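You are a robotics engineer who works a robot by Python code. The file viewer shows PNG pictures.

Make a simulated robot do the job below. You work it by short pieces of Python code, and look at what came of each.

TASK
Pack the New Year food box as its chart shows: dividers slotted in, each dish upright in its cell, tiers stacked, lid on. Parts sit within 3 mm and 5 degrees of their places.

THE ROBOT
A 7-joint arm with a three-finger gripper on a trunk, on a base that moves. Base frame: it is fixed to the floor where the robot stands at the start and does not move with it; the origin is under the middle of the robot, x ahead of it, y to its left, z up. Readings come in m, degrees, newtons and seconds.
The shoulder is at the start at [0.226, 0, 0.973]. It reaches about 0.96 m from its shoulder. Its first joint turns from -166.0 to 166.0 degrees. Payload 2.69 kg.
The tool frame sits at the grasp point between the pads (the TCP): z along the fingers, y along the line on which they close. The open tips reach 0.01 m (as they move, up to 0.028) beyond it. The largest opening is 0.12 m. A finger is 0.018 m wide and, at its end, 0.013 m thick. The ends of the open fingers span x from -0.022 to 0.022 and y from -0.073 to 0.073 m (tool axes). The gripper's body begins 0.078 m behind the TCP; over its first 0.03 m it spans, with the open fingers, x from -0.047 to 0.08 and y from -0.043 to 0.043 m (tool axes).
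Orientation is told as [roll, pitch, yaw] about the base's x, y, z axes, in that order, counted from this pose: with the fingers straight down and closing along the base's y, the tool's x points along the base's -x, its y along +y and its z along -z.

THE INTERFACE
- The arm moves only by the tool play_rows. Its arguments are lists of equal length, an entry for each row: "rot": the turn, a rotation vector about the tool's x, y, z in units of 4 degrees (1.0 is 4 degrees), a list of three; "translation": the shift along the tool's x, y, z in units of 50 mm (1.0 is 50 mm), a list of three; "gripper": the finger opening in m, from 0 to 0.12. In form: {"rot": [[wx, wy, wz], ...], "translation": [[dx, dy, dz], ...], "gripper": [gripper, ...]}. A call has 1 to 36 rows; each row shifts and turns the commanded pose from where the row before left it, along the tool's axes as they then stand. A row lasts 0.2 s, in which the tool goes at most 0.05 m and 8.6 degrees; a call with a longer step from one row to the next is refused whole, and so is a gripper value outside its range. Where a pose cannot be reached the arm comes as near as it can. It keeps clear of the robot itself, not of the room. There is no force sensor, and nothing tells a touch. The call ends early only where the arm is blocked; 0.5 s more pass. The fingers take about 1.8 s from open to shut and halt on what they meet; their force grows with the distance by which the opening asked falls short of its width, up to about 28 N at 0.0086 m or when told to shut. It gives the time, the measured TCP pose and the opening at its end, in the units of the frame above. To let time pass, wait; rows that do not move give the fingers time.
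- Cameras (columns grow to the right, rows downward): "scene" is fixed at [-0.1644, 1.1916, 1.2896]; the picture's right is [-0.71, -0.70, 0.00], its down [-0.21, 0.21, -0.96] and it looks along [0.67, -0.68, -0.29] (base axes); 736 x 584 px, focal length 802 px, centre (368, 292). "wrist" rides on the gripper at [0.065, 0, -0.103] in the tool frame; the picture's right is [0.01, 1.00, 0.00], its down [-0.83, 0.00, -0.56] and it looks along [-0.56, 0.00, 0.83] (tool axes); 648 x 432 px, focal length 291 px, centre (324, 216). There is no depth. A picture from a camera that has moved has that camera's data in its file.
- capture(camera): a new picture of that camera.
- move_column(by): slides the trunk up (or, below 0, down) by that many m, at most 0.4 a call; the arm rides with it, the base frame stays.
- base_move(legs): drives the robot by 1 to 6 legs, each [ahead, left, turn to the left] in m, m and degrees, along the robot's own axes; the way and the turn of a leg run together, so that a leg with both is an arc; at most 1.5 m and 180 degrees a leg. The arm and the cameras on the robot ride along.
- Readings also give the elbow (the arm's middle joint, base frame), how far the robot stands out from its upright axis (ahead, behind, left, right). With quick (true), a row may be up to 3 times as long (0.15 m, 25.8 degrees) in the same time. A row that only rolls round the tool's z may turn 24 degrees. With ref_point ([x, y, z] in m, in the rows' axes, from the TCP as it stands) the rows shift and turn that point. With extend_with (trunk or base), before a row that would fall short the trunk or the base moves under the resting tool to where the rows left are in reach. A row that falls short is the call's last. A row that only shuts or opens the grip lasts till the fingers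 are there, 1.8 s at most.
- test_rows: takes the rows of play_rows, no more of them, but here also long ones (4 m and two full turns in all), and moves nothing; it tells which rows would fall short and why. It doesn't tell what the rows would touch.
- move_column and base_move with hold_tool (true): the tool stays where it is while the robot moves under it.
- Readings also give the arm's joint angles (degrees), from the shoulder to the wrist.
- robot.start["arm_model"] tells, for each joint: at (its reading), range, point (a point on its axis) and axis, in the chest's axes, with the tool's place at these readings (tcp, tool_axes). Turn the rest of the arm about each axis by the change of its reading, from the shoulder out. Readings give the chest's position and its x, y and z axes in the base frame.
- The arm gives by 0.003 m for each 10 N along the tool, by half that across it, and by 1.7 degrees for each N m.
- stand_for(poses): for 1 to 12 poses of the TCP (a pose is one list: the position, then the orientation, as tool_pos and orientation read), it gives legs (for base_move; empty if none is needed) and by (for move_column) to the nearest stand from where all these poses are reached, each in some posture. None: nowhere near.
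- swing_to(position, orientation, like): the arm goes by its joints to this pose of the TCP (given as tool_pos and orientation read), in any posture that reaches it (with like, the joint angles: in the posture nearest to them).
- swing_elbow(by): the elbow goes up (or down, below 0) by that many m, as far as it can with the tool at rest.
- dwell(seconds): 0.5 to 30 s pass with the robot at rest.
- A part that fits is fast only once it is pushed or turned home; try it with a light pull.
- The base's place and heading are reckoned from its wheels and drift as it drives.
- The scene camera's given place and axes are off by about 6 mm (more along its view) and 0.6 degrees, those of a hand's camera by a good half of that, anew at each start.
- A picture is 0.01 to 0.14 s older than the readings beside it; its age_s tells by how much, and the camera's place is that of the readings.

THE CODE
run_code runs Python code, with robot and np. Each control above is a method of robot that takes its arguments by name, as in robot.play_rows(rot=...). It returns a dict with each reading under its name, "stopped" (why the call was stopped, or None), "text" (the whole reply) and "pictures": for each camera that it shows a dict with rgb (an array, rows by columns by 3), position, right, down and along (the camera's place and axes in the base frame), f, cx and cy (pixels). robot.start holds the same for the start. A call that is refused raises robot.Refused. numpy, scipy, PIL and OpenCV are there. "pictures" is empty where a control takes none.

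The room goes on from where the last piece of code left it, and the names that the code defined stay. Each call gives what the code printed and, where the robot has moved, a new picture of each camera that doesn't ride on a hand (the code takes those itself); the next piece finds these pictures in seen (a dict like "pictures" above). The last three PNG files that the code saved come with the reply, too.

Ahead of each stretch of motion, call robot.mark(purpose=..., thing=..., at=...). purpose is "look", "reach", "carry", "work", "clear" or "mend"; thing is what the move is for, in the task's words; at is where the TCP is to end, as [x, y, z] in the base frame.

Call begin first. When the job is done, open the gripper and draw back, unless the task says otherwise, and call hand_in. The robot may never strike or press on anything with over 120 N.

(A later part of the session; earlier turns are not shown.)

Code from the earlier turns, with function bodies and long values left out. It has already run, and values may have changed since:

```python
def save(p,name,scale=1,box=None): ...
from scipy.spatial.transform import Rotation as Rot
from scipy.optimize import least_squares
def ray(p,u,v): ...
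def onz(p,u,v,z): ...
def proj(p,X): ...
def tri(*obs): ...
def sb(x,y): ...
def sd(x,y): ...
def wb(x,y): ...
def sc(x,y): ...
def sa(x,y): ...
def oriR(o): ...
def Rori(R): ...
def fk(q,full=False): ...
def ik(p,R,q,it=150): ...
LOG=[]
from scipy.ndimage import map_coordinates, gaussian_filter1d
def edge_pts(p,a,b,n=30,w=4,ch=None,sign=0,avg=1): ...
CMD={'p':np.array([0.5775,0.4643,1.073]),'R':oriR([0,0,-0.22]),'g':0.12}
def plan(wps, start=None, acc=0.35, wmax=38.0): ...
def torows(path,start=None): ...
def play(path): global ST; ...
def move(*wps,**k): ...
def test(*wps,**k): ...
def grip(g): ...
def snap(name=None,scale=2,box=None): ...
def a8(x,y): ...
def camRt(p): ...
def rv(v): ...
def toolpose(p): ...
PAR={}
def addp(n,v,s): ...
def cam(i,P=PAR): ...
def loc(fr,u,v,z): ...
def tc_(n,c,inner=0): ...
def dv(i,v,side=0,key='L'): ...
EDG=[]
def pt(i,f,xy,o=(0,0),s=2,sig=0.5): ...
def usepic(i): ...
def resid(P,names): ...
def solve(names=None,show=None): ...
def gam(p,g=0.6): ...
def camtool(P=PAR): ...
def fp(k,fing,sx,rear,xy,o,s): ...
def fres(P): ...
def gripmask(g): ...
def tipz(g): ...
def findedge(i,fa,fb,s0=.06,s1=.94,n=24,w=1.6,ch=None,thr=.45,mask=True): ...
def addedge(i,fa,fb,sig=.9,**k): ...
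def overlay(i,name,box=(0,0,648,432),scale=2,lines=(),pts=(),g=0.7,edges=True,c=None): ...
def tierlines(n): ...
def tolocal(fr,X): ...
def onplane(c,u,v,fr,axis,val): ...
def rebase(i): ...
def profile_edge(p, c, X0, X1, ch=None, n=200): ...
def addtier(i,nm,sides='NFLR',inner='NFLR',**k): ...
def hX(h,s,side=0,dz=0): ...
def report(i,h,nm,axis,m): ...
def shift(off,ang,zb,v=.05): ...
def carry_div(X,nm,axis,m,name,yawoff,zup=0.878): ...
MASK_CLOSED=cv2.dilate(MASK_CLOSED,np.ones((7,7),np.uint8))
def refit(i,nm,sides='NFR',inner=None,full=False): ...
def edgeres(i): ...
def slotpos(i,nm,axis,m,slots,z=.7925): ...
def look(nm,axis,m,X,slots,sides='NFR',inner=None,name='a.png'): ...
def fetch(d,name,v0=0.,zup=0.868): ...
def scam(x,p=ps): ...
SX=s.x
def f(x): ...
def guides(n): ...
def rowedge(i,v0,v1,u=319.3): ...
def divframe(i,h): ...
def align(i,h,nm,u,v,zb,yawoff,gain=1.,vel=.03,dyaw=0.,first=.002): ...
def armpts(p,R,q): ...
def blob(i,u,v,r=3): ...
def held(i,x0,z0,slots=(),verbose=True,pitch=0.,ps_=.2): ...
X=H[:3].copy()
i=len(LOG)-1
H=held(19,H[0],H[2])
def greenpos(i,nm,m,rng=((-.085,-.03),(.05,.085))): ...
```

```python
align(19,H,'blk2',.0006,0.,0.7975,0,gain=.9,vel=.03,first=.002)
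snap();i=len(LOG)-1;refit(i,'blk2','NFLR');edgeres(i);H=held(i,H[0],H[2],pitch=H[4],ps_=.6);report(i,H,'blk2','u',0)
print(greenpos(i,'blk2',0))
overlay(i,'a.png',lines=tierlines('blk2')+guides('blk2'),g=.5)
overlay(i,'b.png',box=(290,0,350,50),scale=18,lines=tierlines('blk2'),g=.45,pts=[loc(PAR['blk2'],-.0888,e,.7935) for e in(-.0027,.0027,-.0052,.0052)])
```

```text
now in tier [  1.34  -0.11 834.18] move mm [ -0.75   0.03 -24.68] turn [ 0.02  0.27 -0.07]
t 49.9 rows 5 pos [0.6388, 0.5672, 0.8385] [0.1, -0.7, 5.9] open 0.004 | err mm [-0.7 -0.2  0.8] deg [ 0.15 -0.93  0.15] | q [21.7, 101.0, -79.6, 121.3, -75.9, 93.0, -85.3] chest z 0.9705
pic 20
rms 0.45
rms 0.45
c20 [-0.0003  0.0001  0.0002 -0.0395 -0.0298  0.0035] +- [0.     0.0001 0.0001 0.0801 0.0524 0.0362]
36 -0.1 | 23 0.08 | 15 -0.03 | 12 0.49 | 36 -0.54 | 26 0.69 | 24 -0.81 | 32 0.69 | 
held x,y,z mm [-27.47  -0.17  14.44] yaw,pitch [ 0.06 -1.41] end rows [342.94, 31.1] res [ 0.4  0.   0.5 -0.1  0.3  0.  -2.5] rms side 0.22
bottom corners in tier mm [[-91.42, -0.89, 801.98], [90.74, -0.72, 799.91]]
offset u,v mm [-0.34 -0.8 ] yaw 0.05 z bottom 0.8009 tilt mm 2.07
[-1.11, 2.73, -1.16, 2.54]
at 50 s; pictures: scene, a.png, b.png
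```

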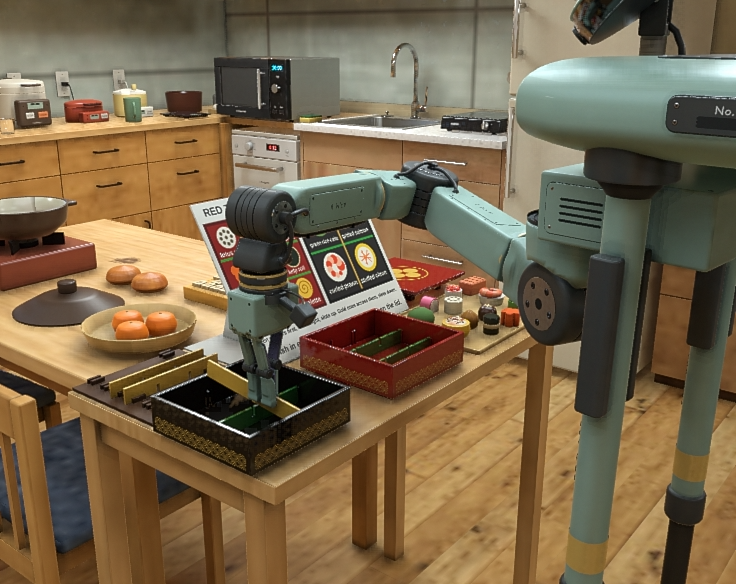

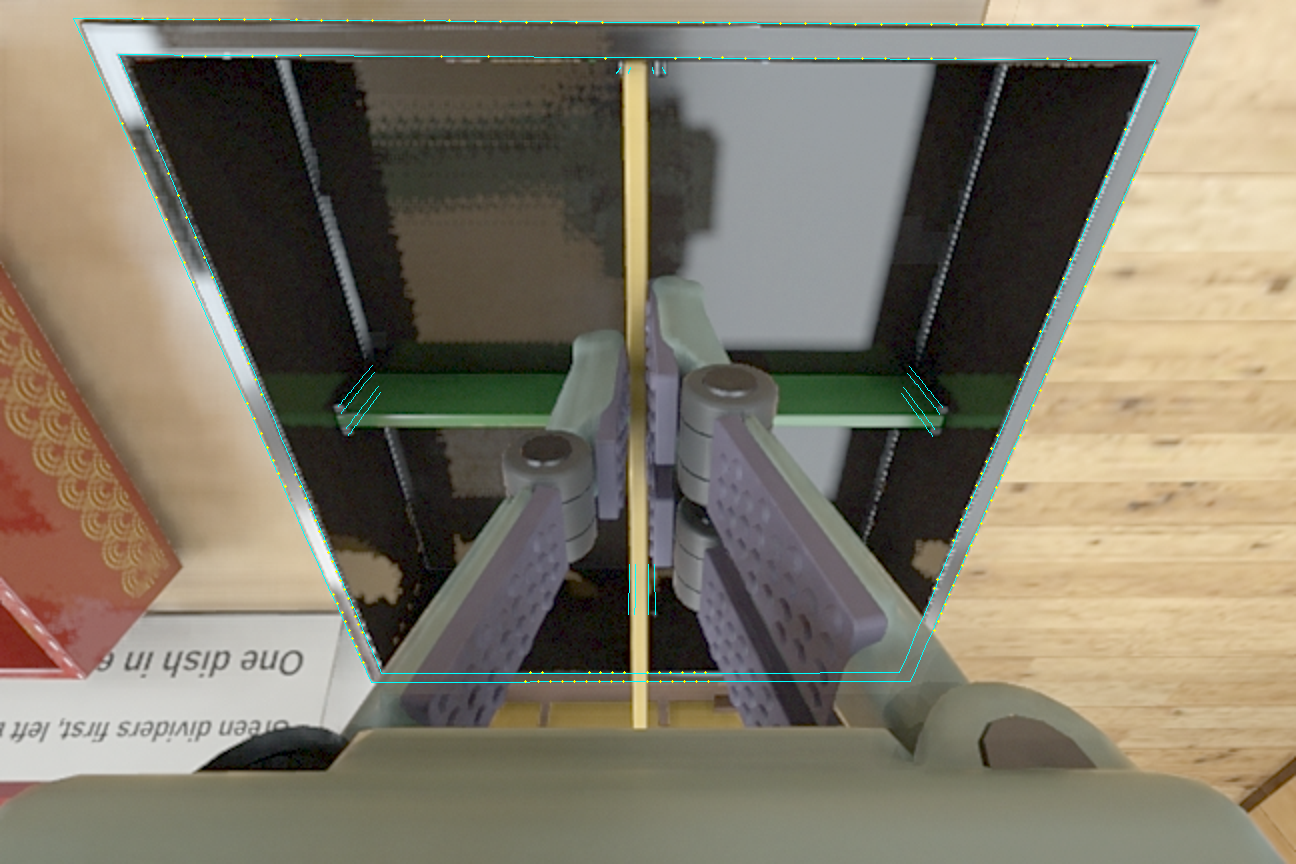

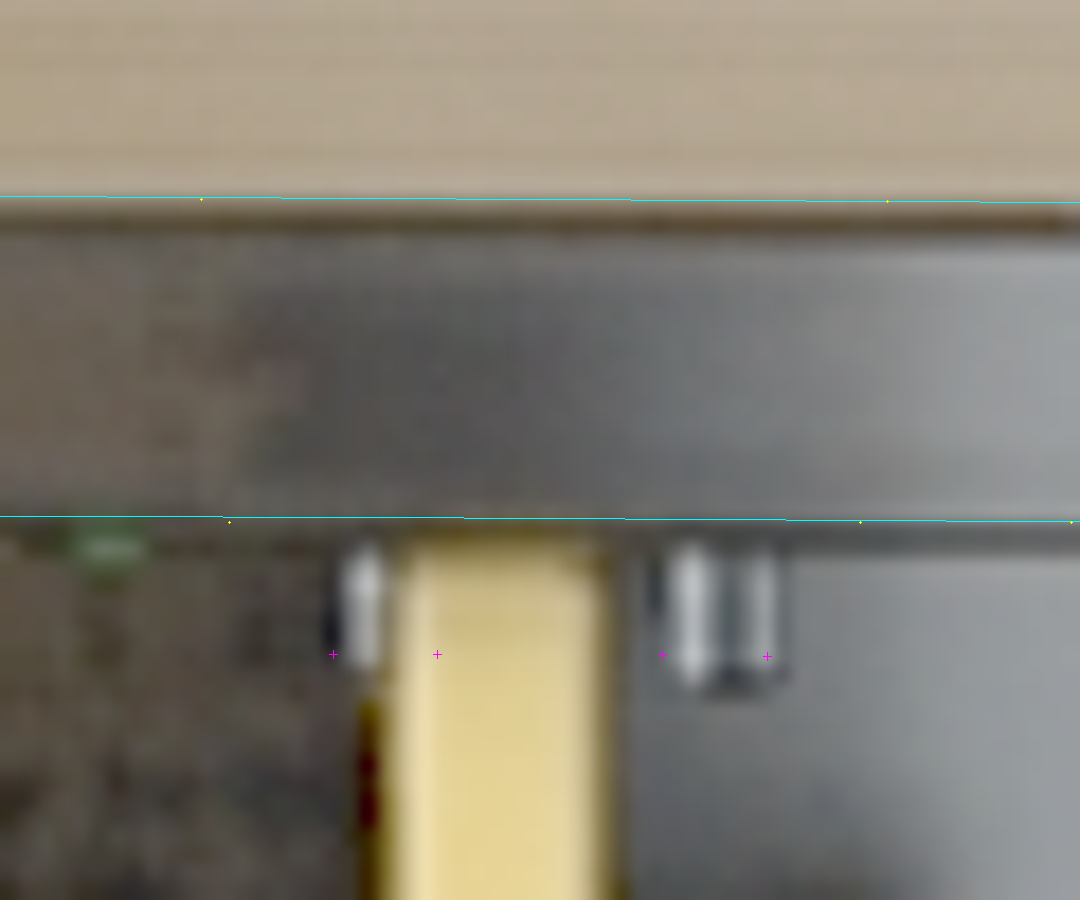

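```python
cs=scam(SX,seen['scene']);b=PAR['blk2']
overlay(None,'a.png',box=(190,345,320,430),scale=10,c=cs,edges=False,lines=tierlines('blk2'),g=.8)
print(cam(20)['t'],Rori(cam(20)['R']),tolocal(b,cam(20)['t']),tolocal(b,cam(19)['t']))
```

```text
[0.6396 0.5671 0.839 ] [-0.01   -0.7567  5.9739] [-0.0283 -0.0007  0.839 ] [-0.0265  0.      0.8604]
at 50 s; pictures: a.png
```

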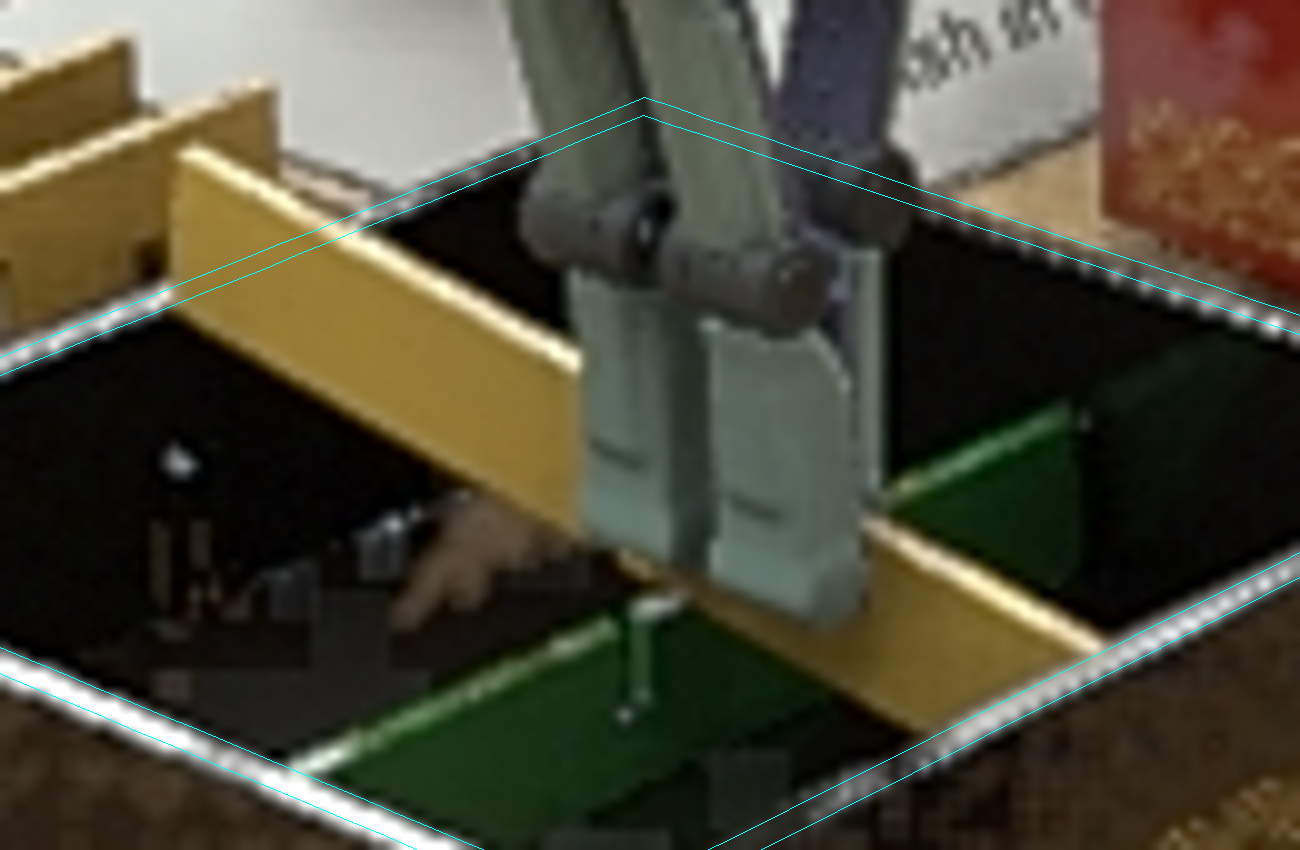

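```python
def sp(x,y): return 190+x/10,345+y/10
T=[onplane(cs,*sp(*u),b,1,-.0007) for u in[(188,150),(575,358),(880,522),(1100,645)]];print(np.array(T))
B=[onplane(cs,*sp(*u),b,1,.0013) for u in[(168,308),(575,538),(700,603),(925,730)]];print(np.array(B))
for A in(T,B):
    A=np.array(A);k=np.polyfit(A[:,0],A[:,2],1);print(np.degrees(np.arctan(k[0])),k[1])
print('green top',onplane(cs,*sp(460,692),b,0,.0006),'rim',onplane(cs,*sp(170,298),b,0,.0946))
```

```text
[[ 0.0905 -0.0007  0.8417]
 [ 0.0105 -0.0007  0.8308]
 [-0.0483 -0.0007  0.8228]
 [-0.0887 -0.0007  0.8166]]
[[ 0.0947  0.0013  0.8164]
 [ 0.01    0.0013  0.8042]
 [-0.0147  0.0013  0.8016]
 [-0.0576  0.0013  0.7954]]
7.914732665857286 0.8292383325020098
7.8275155288060505 0.8032811467230351
green top [0.0006 0.0323 0.7952] rim [0.0946 0.0009 0.8179]
at 50 s; pictures: none, as the robot has not moved
```

```python
def divR(nm,yawoff,pitch): return oriR([0,0,PAR[nm][2]+yawoff])@rv([0,-pitch,0])
L=.0912
c=cam(20);nt=onplane(c,317.6,30.6,b,2,.8163);print('near top',nt)
Rd=divR('blk2',0.05,7.9);ntw=loc(b,nt[0],nt[1],nt[2]);pc=ntw+Rd@[-L,0,.012]
print('far bottom',tolocal(b,pc+Rd@[-L,0,.012]),'near bottom',tolocal(b,pc+Rd@[L,0,.012]))
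hp=c['R'].T@(pc-c['t']);hR=c['R'].T@Rd;print(hp,np.degrees(Rot.from_matrix(hR).as_rotvec()))
c19=cam(19);OFFp=c19['t']-LOG[19]['cp'];OFFR=c19['R']@LOG[19]['cR'].T;print(OFFp,np.degrees(Rot.from_matrix(OFFR).as_rotvec()))
def toolfor(pc,Rd,hp,hR):
    R=Rd@hR.T;return dict(p=pc-R@hp-OFFp,R=OFFR.T@R)
Rd=divR('blk2',0,3.0)
# near end face meets the near wall's inner edge; far bottom corner 2.5 mm over the rim
fb=loc(b,nt[0]+2*L/np.cos(np.radians(3))-.0001,0.0001,.8176+.0025);pc=fb-Rd@[-L,0,.012]
w=toolfor(pc,Rd,hp,hR);print(tolocal(b,fb),(w['p']-CMD['p'])*1000,Rori(w['R']))
robot.mark(purpose='mend',thing='gold divider',at=w['p'].tolist())
move(dict(**w,v=.02),wmax=8)
snap();i=len(LOG)-1;refit(i,'blk2','NFLR');edgeres(i)
print(greenpos(i,'blk2',0),tolocal(b,cam(i)['t']))
c=cam(i);pc=c['t']+c['R']@hp;Rd=c['R']@hR
for nm_,q in[('near top',[L,0,-.012]),('near bottom',[L,0,.012]),('far bottom',[-L,0,.012])]: print(nm_,tolocal(b,pc+Rd@q)*1000)
overlay(i,'a.png',lines=tierlines('blk2')+guides('blk2'),g=.5)
overlay(i,'b.png',box=(290,0,350,70),scale=14,lines=tierlines('blk2'),g=.45,pts=[pc+Rd@[L,e,-.012] for e in(-.002,.002)])
```

```text
near top [-0.0916 -0.001   0.8163]
far bottom [ 0.0924 -0.0008  0.8176] near bottom [-0.0883 -0.001   0.7925]
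[-0.0284 -0.0002  0.0224] [-0.0054 -7.1433  0.0609]
[ 0.0012  0.0006 -0.0018] [-0.0302 -0.1584  0.106 ]
[0.091  0.0001 0.8201] [-0.3768  0.1593 15.8645] [0.0416 4.2978 5.8215]
t 51.3 rows 5 pos [0.6401, 0.5658, 0.852] [0.2, 4.2, 5.8] open 0.004 | err mm [ 1.  -1.8 -1.5] deg [ 0.17 -0.08 -0.03] | q [21.4, 100.5, -78.1, 117.6, -70.9, 95.2, -87.7] chest z 0.9704
pic 21
rms 0.47
rms 0.46
c21 [ 0.0004  0.0007 -0.0001 -0.0068 -0.2155 -0.07  ] +- [0.0001 0.0001 0.0001 0.0781 0.0836 0.0583]
6 0.83 | 14 -0.58 | 9 0.78 | 11 0.62 | 36 -0.55 | 28 0.48 | 27 -0.4 | 25 0.83 | 
[-2.12, 1.85, -1.78, 1.91] [-0.0277 -0.0014  0.8524]
near top [-92.6947  -1.4491 835.0532]
near bottom [-91.387   -1.4196 811.0888]
far bottom [ 90.7414  -1.9201 821.0263]
at 51 s; pictures: scene, a.png, b.png
```

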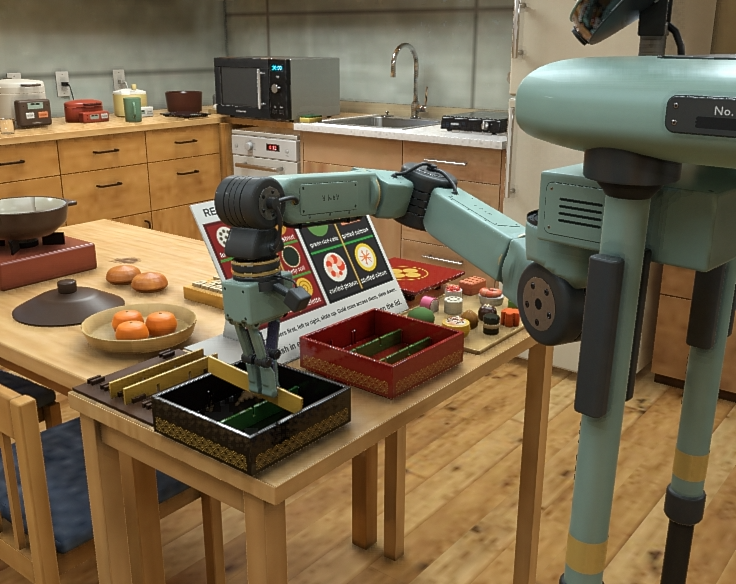

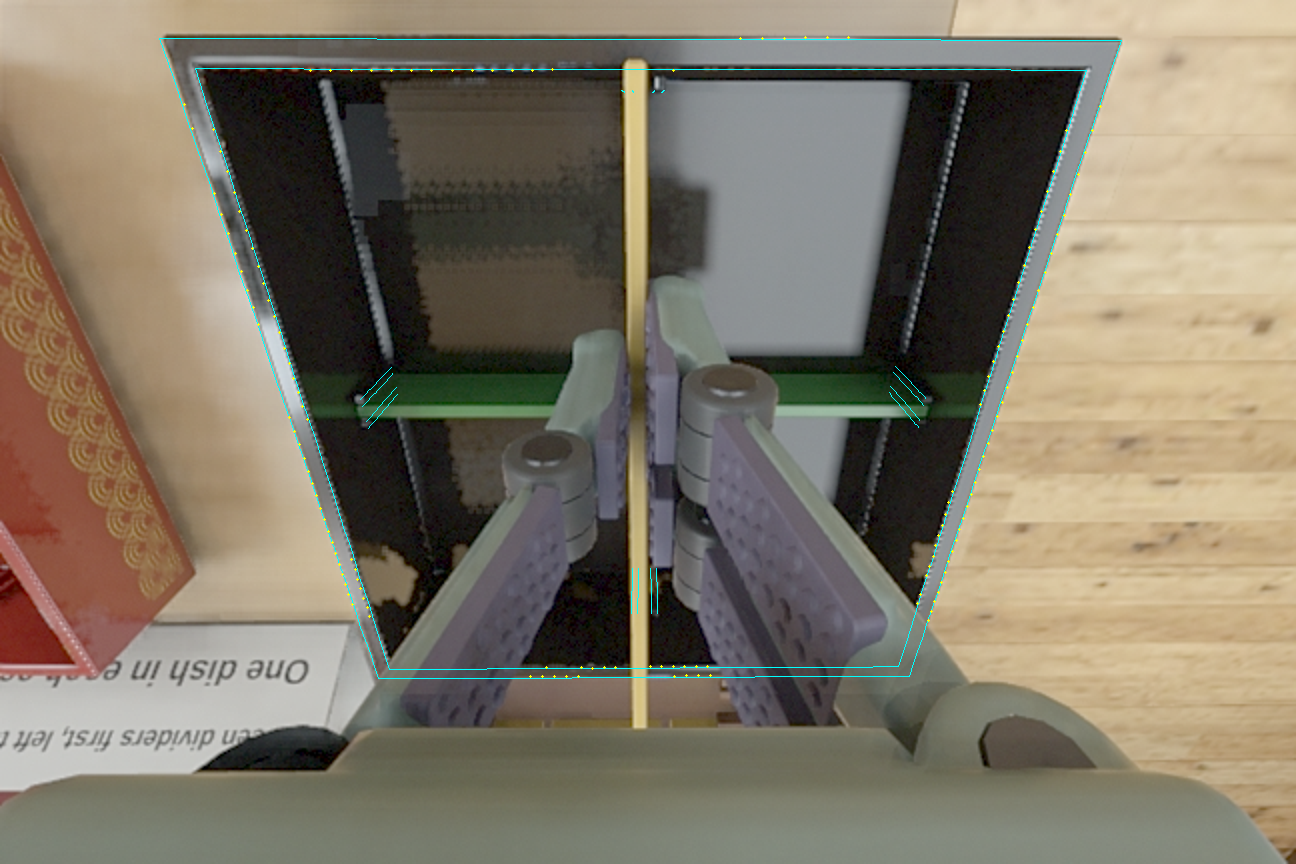

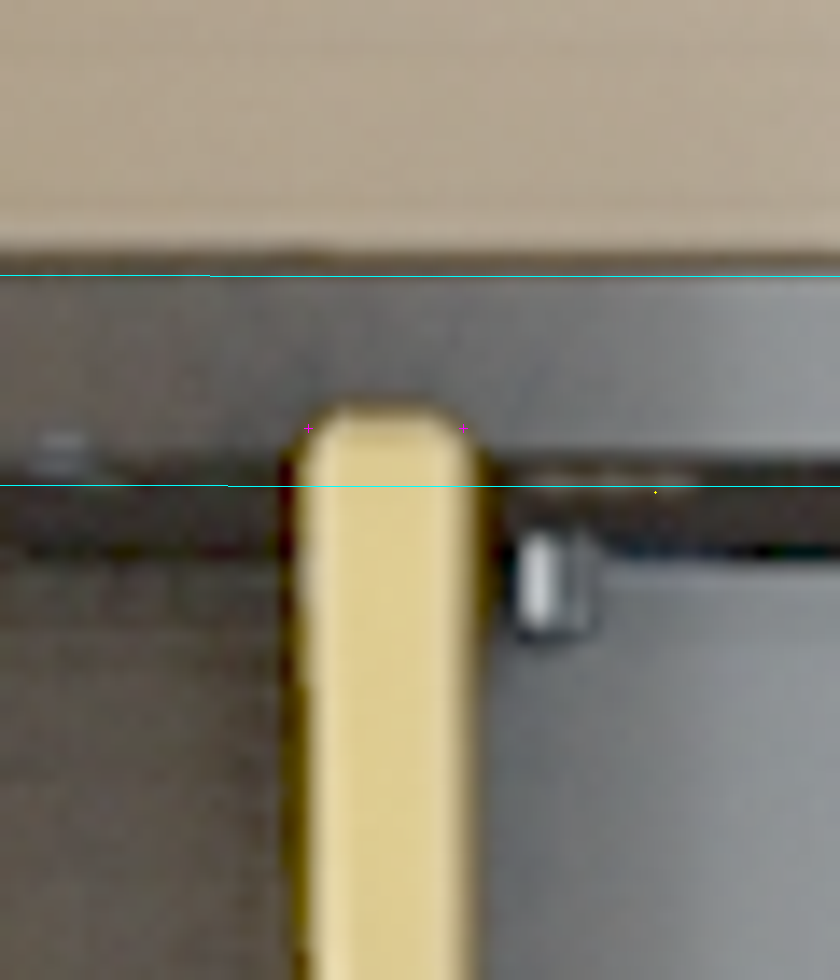

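```python
def newtier(i,old,new,sides='NFLR'):
    addp(new,PAR[old],[.002,.002,.5]);PAR['c%d'%i]=np.zeros(6)
    if LOG[i]['open']<.008: LOG[i]['mask']=MASK_CLOSED
    for k in range(3):
        EDG[:]=[e for e in EDG if e[0]!=i];addtier(i,new,sides,sides,w=3 if k==0 else 1.6,n=40,sig=1.1);solve(['c%d'%i,new],show=['c%d'%i,new] if k==2 else [])
    edgeres(i);print('tier moved mm',tolocal(PAR[old],np.r_[PAR[new][:2],0])*1000,PAR[new][2]-PAR[old][2])
newtier(21,'blk2','blk3');b=PAR['blk3'];print(greenpos(21,'blk3',0))
cs=scam(SX,seen['scene'])
def sceneline(cs,nm,axis,m,A,B,ch=(1,1,.3)):
    # the bright top face of a divider: ridge along the segment A..B (tier frame), cut with its plane
    im=np.asarray(cs['rgb']).astype(float)@np.array(ch);out=[]
    for f in np.linspace(0,1,40):
        X=np.array(A)+(np.array(B)-A)*f;u=proj(cs,loc(PAR[nm],*X));vs=np.arange(u[1]-3,u[1]+3,.05)
        pr=gaussian_filter1d(map_coordinates(im,[vs-.5,np.full_like(vs,u[0]-.5)],order=3),8,mode='nearest');out.append(onplane(cs,u[0],vs[np.argmax(pr)],PAR[nm],axis,m))
    return np.array(out)
A=np.vstack([sceneline(cs,'blk3',1,-.0015,[.085,-.0015,.8448],[.012,-.0015,.8408]),sceneline(cs,'blk3',1,-.0015,[-.055,-.0015,.837],[-.087,-.0015,.8355])])
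k=np.polyfit(A[:,0],A[:,2],1);print(np.degrees(np.arctan(k[0])),k[1],(A[:,2]-np.polyval(k,A[:,0])).std())
overlay(None,'a.png',box=(190,345,320,430),scale=10,c=cs,edges=False,pts=[loc(b,*a) for a in A[::4]],g=.8)
overlay(21,'b.png',box=(290,0,350,70),scale=14,lines=tierlines('blk3'),g=.45)
```

```text
rms 0.47
rms 0.45
rms 0.45
c21 [ 0.      0.     -0.0001 -0.0277 -0.2363 -0.0019] +- [0.0004 0.0004 0.0001 0.082  0.0848 0.079 ]
blk3 [0.6673 0.5699 5.9584] +- [0.0004 0.0004 0.1018]
6 0.1 | 16 -0.33 | 11 0.85 | 11 0.59 | 37 -0.58 | 28 0.46 | 26 -0.39 | 25 0.82 | 
tier moved mm [-0.4107 -0.6689  0.    ] 0.09486515483431646
[-2.19, 1.78, -1.82, 1.88]
4.751408418207178 0.839954977514232 0.0001439301111361059
at 51 s; pictures: a.png, b.png
```

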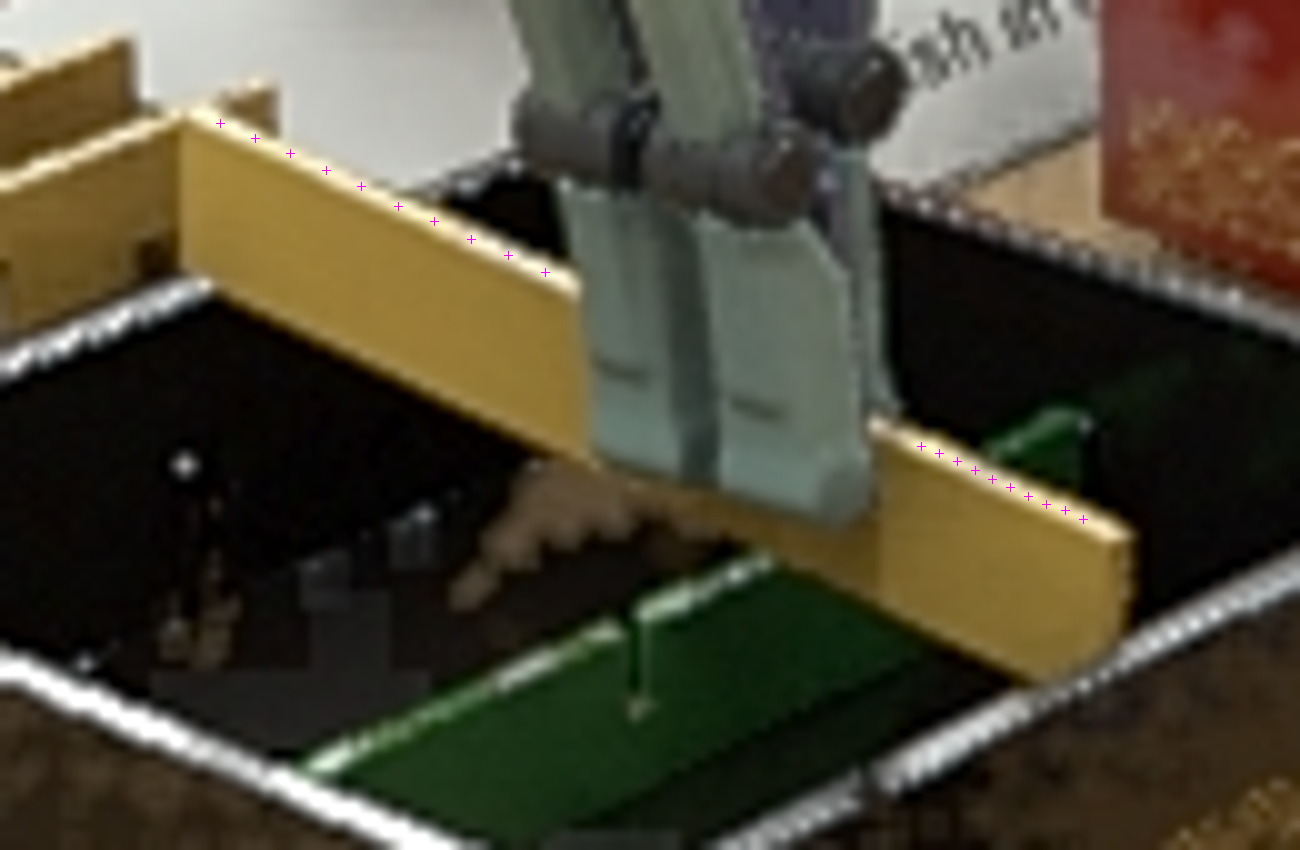

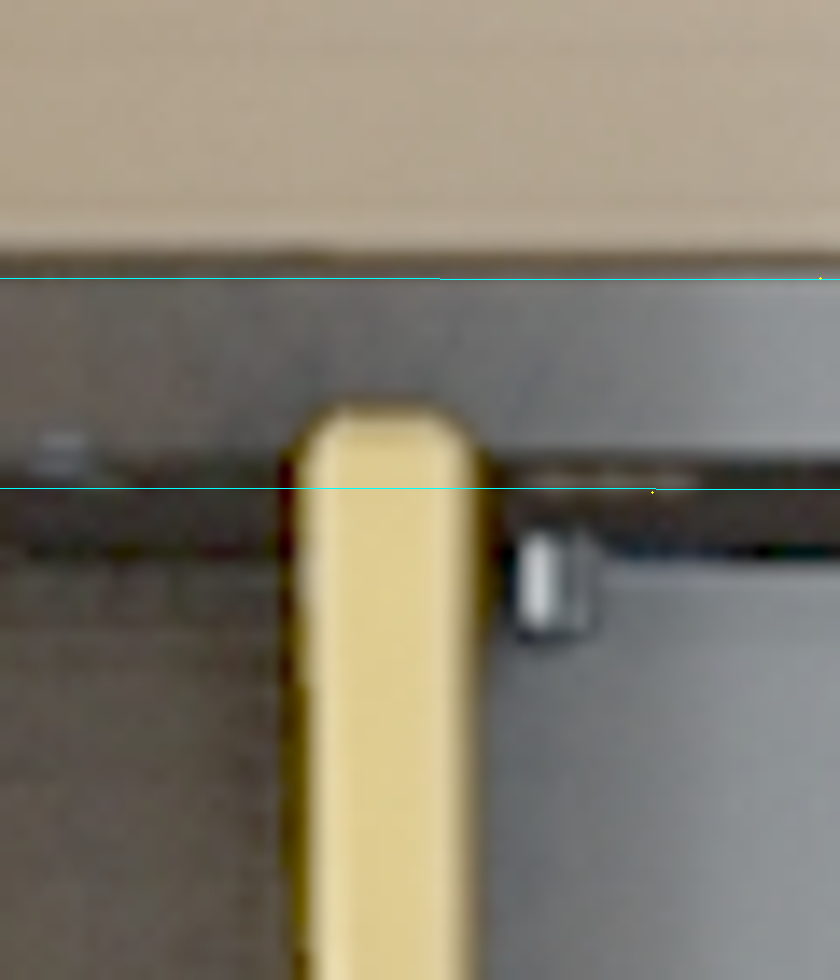

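```python
A=sceneline(cs,'blk3',1,.0946,[-.08,.0946,.8176],[.08,.0946,.8176]);k=np.polyfit(A[:,0],A[:,2],1);print('rim slope',np.degrees(np.arctan(k[0])),k[1])
A=sceneline(cs,'blk3',1,-.0015,[.085,-.0015,.847],[.012,-.0015,.841]);k=np.polyfit(A[:,0],A[:,2],1);print(np.degrees(np.arctan(k[0])),k[1])
A2=sceneline(cs,'blk3',1,-.0015,[-.055,-.0015,.8355],[-.087,-.0015,.8327]);k=np.polyfit(np.r_[A[:,0],A2[:,0]],np.r_[A[:,2],A2[:,2]],1);print(np.degrees(np.arctan(k[0])),k[1])
c=cam(21);nt=onplane(c,317.5,28.9,b,2,.832);print('near top',nt*1000)
print('rim outer/inner',onplane(c,330,18.2,b,2,.8172)*1000,onplane(c,330,35.6,b,2,.8172)*1000,'guide',onplane(c,290+505/14,42,b,2,.7935)*1000,onplane(c,290+600/14,42,b,2,.7935)*1000)
print('far bottom by scene',onplane(cs,*sp(181,270),b,1,.0005)*1000,'far top',onplane(cs,*sp(190,106),b,1,-.0015)*1000)
Hh=held(21,-.028,.0105,pitch=8.5,ps_=2)
```

```text
rim slope 0.20120094384966689 0.8166008681961195
4.789287766664906 0.8399195875439116
4.7536989252162964 0.8399538169620101
near top [-93.4585  -1.4421 832.    ]
rim outer/inner [-97.9685   3.4841 817.2   ] [-91.9624   3.5477 817.2   ] guide [-90.262    2.2196 793.5   ] [-90.2641   5.5428 793.5   ]
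far bottom by scene [ 93.2682   0.5    822.464 ] far top [ 91.4261  -1.5    847.9874]
held x,y,z mm [-27.31  -0.13  10.53] yaw,pitch [-0.03  5.95] end rows [365.08, 30.04] res [ 0.1  0.2  1.1 -0.1  0.1 -0.  -1.3] rms side 0.19
at 51 s; pictures: none, as the robot has not moved
```

```python
Rd=divR('blk3',0,4.6);pc=loc(b,*nt)+Rd@[-L,0,.012]
hp=c['R'].T@(pc-c['t']);hR=c['R'].T@Rd;print(hp,np.degrees(Rot.from_matrix(hR).as_rotvec()))
OFFp=c['t']-LOG[21]['cp'];OFFR=c['R']@LOG[21]['cR'].T;print(OFFp,np.degrees(Rot.from_matrix(OFFR).as_rotvec()))
def bycorner(nm,u,v,z,th):
    Rd=divR(nm,0,th);return toolfor(loc(PAR[nm],u,v,z)-Rd@[-L,0,.012],Rd,hp,hR)
w1=bycorner('blk3',.0902,-.0003,.8176+.002,2.0);w2=bycorner('blk3',.0903,-.0002,.8176-.004,1.0)
print((w1['p']-CMD['p'])*1000,(w2['p']-CMD['p'])*1000)
move(dict(**w1,v=.015,r=.001),dict(**w2,v=.015),wmax=6)
def state(i,nm):
    c=cam(i);pc=c['t']+c['R']@hp;Rd=c['R']@hR
    for nm_,q in[('near top',[L,0,-.012]),('near bottom',[L,0,.012]),('far bottom',[-L,0,.012])]: print(nm_,(tolocal(PAR[nm],pc+Rd@q)*1000).round(2))
    return pc,Rd
snap();i=len(LOG)-1;usepic(i);newtier(i,'blk3','blk4');print(greenpos(i,'blk4',0))
pc,Rd=state(i,'blk4')
overlay(i,'a.png',lines=tierlines('blk4')+guides('blk4'),g=.5)
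overlay(i,'b.png',box=(290,0,350,70),scale=14,lines=tierlines('blk4'),g=.45,pts=[pc+Rd@[L,e,-.012] for e in(-.002,.002)])
sn=robot.capture(camera='scene')['pictures']['scene'];cs=scam(SX,sn)
overlay(None,'c.png',box=(190,345,320,430),scale=10,c=cs,edges=False,pts=[pc+Rd@[s,0,-.012] for s in np.linspace(-L,L,9)],g=.8)
```

```text
[-0.0279 -0.      0.0232] [ 0.0502 -8.6015 -0.1194]
[ 0.0006 -0.0019 -0.0011] [ 0.0393 -0.2938  0.0207]
[1.2648 1.2803 2.2214] [ 1.9799  1.4555 -1.7484]
t 52.5 rows 4 pos [0.6421, 0.5681, 0.8499] [0.2, 7.7, 5.9] open 0.004 | err mm [ 1.  -1.  -1.9] deg [ 0.18 -0.18  0.06] | q [20.9, 99.3, -78.6, 115.1, -69.0, 96.0, -89.4] chest z 0.9704
pic 22
rms 0.45
rms 0.45
rms 0.45
c22 [ 0.     -0.      0.0004 -0.0349 -0.0665  0.0018] +- [0.0004 0.0004 0.0001 0.0826 0.0619 0.079 ]
blk4 [0.6665 0.5705 5.8704] +- [0.0004 0.0004 0.0902]
37 -0.34 | 28 0.4 | 16 0.13 | 13 0.26 | 36 -0.51 | 31 0.5 | 29 -0.56 | 24 0.8 | 
tier moved mm [-0.7486  0.6325  0.    ] -0.08793465056913696
[-1.25, 2.51, -1.12, 2.27]
near top [-91.5   -0.23 833.83]
near bottom [-91.09  -0.2  809.84]
far bottom [ 91.29   0.18 812.95]
at 53 s; pictures: scene, a.png, b.png, c.png
```

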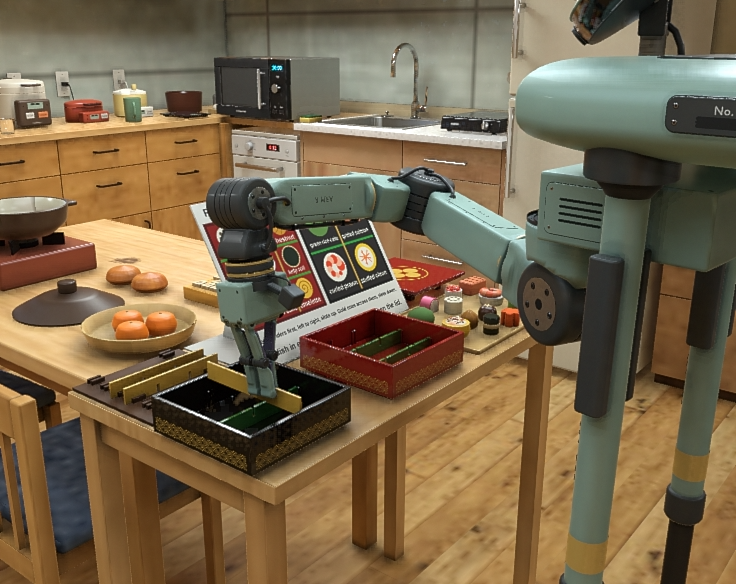

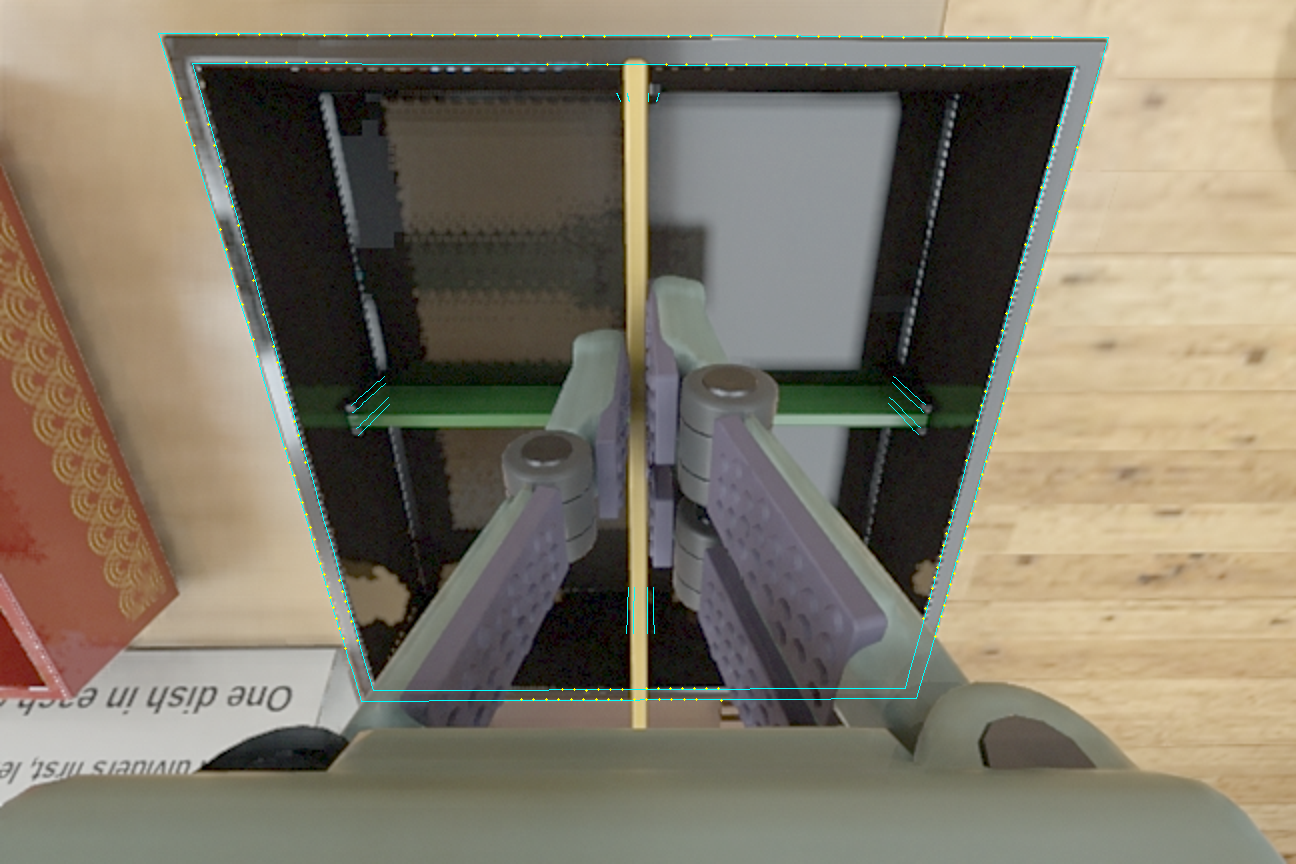

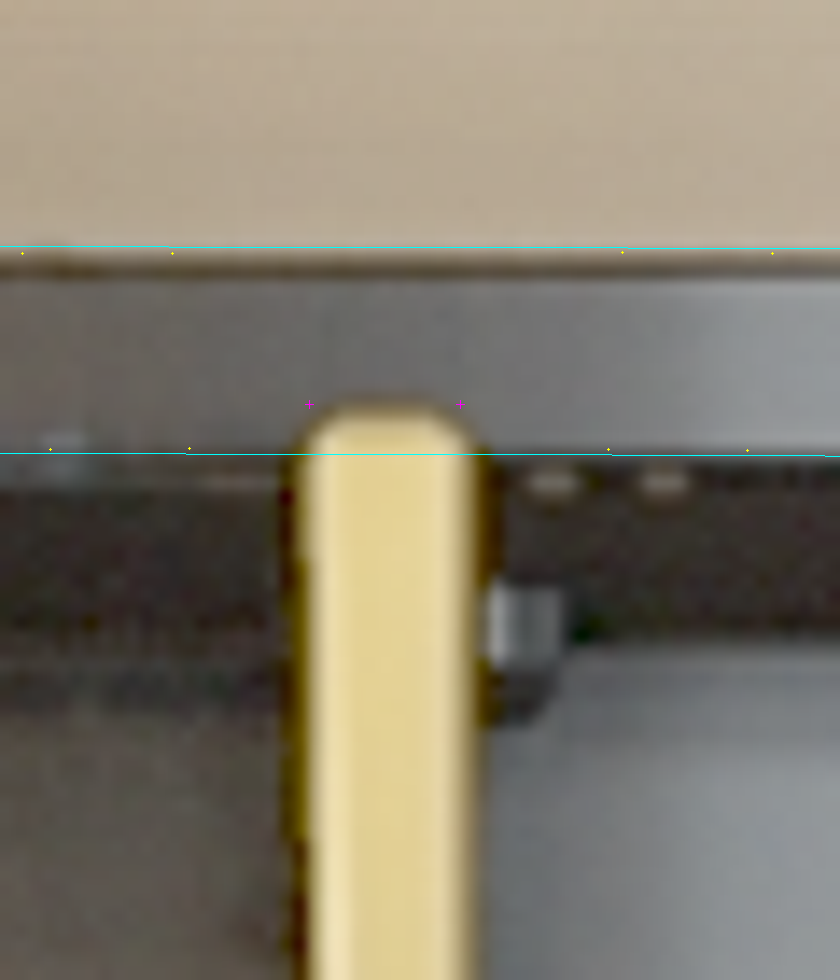

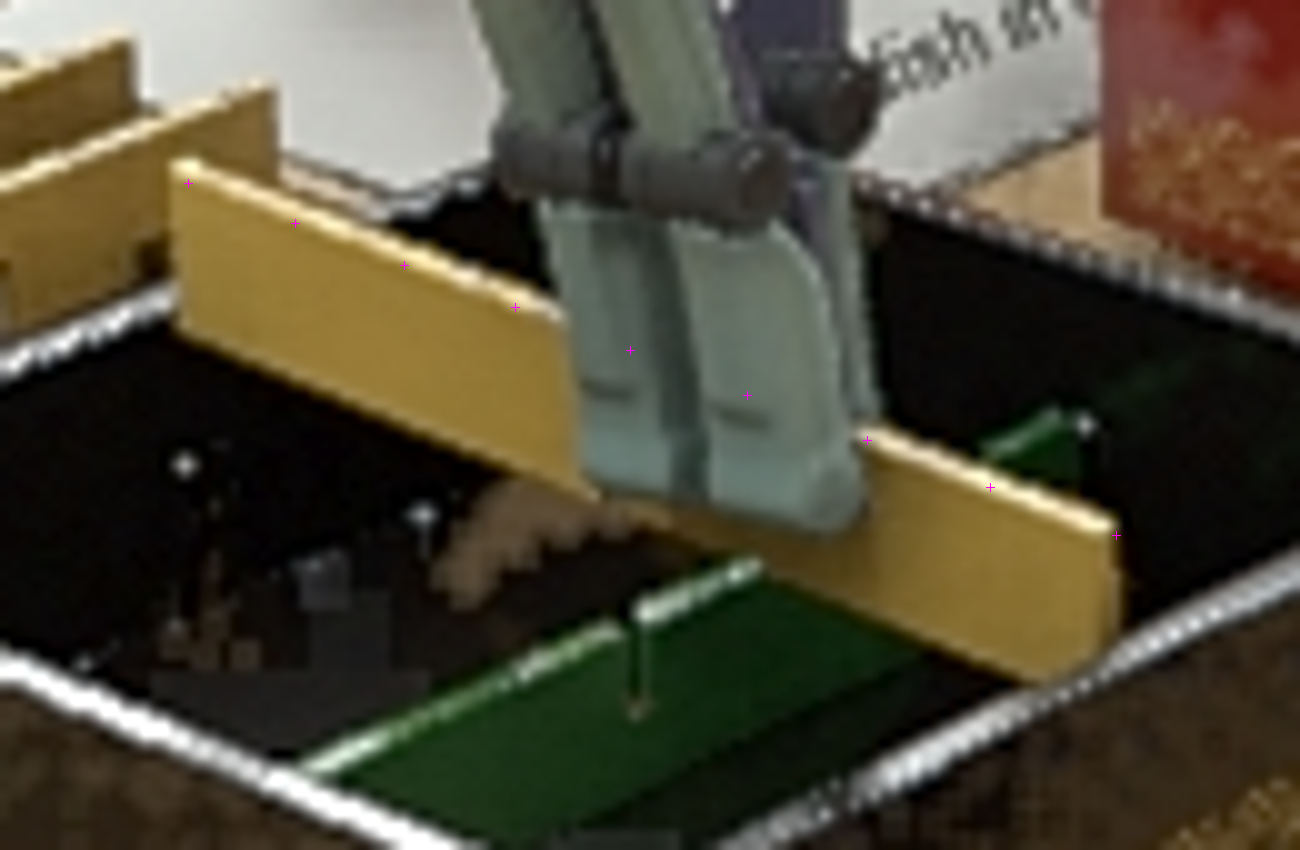

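```python
c=cam(22);OFFp=c['t']-LOG[22]['cp'];OFFR=c['R']@LOG[22]['cR'].T
hR=hR@rv([0,-.2,0])
def bycentre(nm,u,v,zb,th=0,yaw=0):
    Rd=divR(nm,yaw,th);return toolfor(loc(PAR[nm],u,v,zb+.012),Rd,hp,hR)
w1=bycentre('blk4',.0004,0.0001,.807);w2=bycentre('blk4',.0005,0.0001,.7965)
print((w1['p']-CMD['p'])*1000)
robot.mark(purpose='carry',thing='gold divider',at=[w2['p'][0],w2['p'][1],.808])
move(dict(**w1,v=.02,r=.001),dict(**w2,v=.025),wmax=6)
def check(old,new):
    snap();i=len(LOG)-1;usepic(i);newtier(i,old,new);print(greenpos(i,new,0))
    pc,Rd=state(i,new)
    overlay(i,'b.png',box=(290,0,350,70),scale=14,lines=tierlines(new),g=.45,pts=[pc+Rd@[L,e,-.012] for e in(-.002,.002)]+[loc(PAR[new],-.0888,e,.7935) for e in(-.0025,.0025,-.0052,.0052)])
    overlay(i,'a.png',lines=tierlines(new),g=.5)
    sn=robot.capture(camera='scene')['pictures']['scene'];cs=scam(SX,sn)
    overlay(None,'c.png',box=(190,345,320,430),scale=10,c=cs,edges=False,pts=[pc+Rd@[s,0,-.012] for s in np.linspace(-L,L,9)],g=.8)
    return i
i=check('blk4','blk5')
```

```text
[ 1.0312  0.3202 -3.8913]
t 53.6 rows 4 pos [0.6408, 0.5683, 0.835] [0.0, 8.8, 5.9] open 0.004 | err mm [-1.4 -1.1 -2.4] deg [ 0.07 -0.27  0.21] | q [20.6, 98.1, -80.2, 114.7, -69.7, 95.5, -89.9] chest z 0.9704
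pic 23
rms 0.46
rms 0.46
rms 0.46
c23 [ 0.      0.     -0.0001 -0.0527 -0.0222 -0.0011] +- [0.0004 0.0004 0.0001 0.0893 0.0645 0.079 ]
blk5 [0.666  0.57   5.9254] +- [0.0004 0.0004 0.0905]
36 -0.27 | 21 0.51 | 34 -0.49 | 27 0.64 | 21 -0.97 | 34 0.57 | 
tier moved mm [-0.5504 -0.4281  0.    ] 0.05498582389841555
[-1.54, 2.44, -1.35, 2.17]
near top [-91.4    0.54 820.81]
near bottom [-91.39   0.47 796.81]
far bottom [ 91.01   0.68 796.82]
at 54 s; pictures: scene, b.png, a.png, c.png
```

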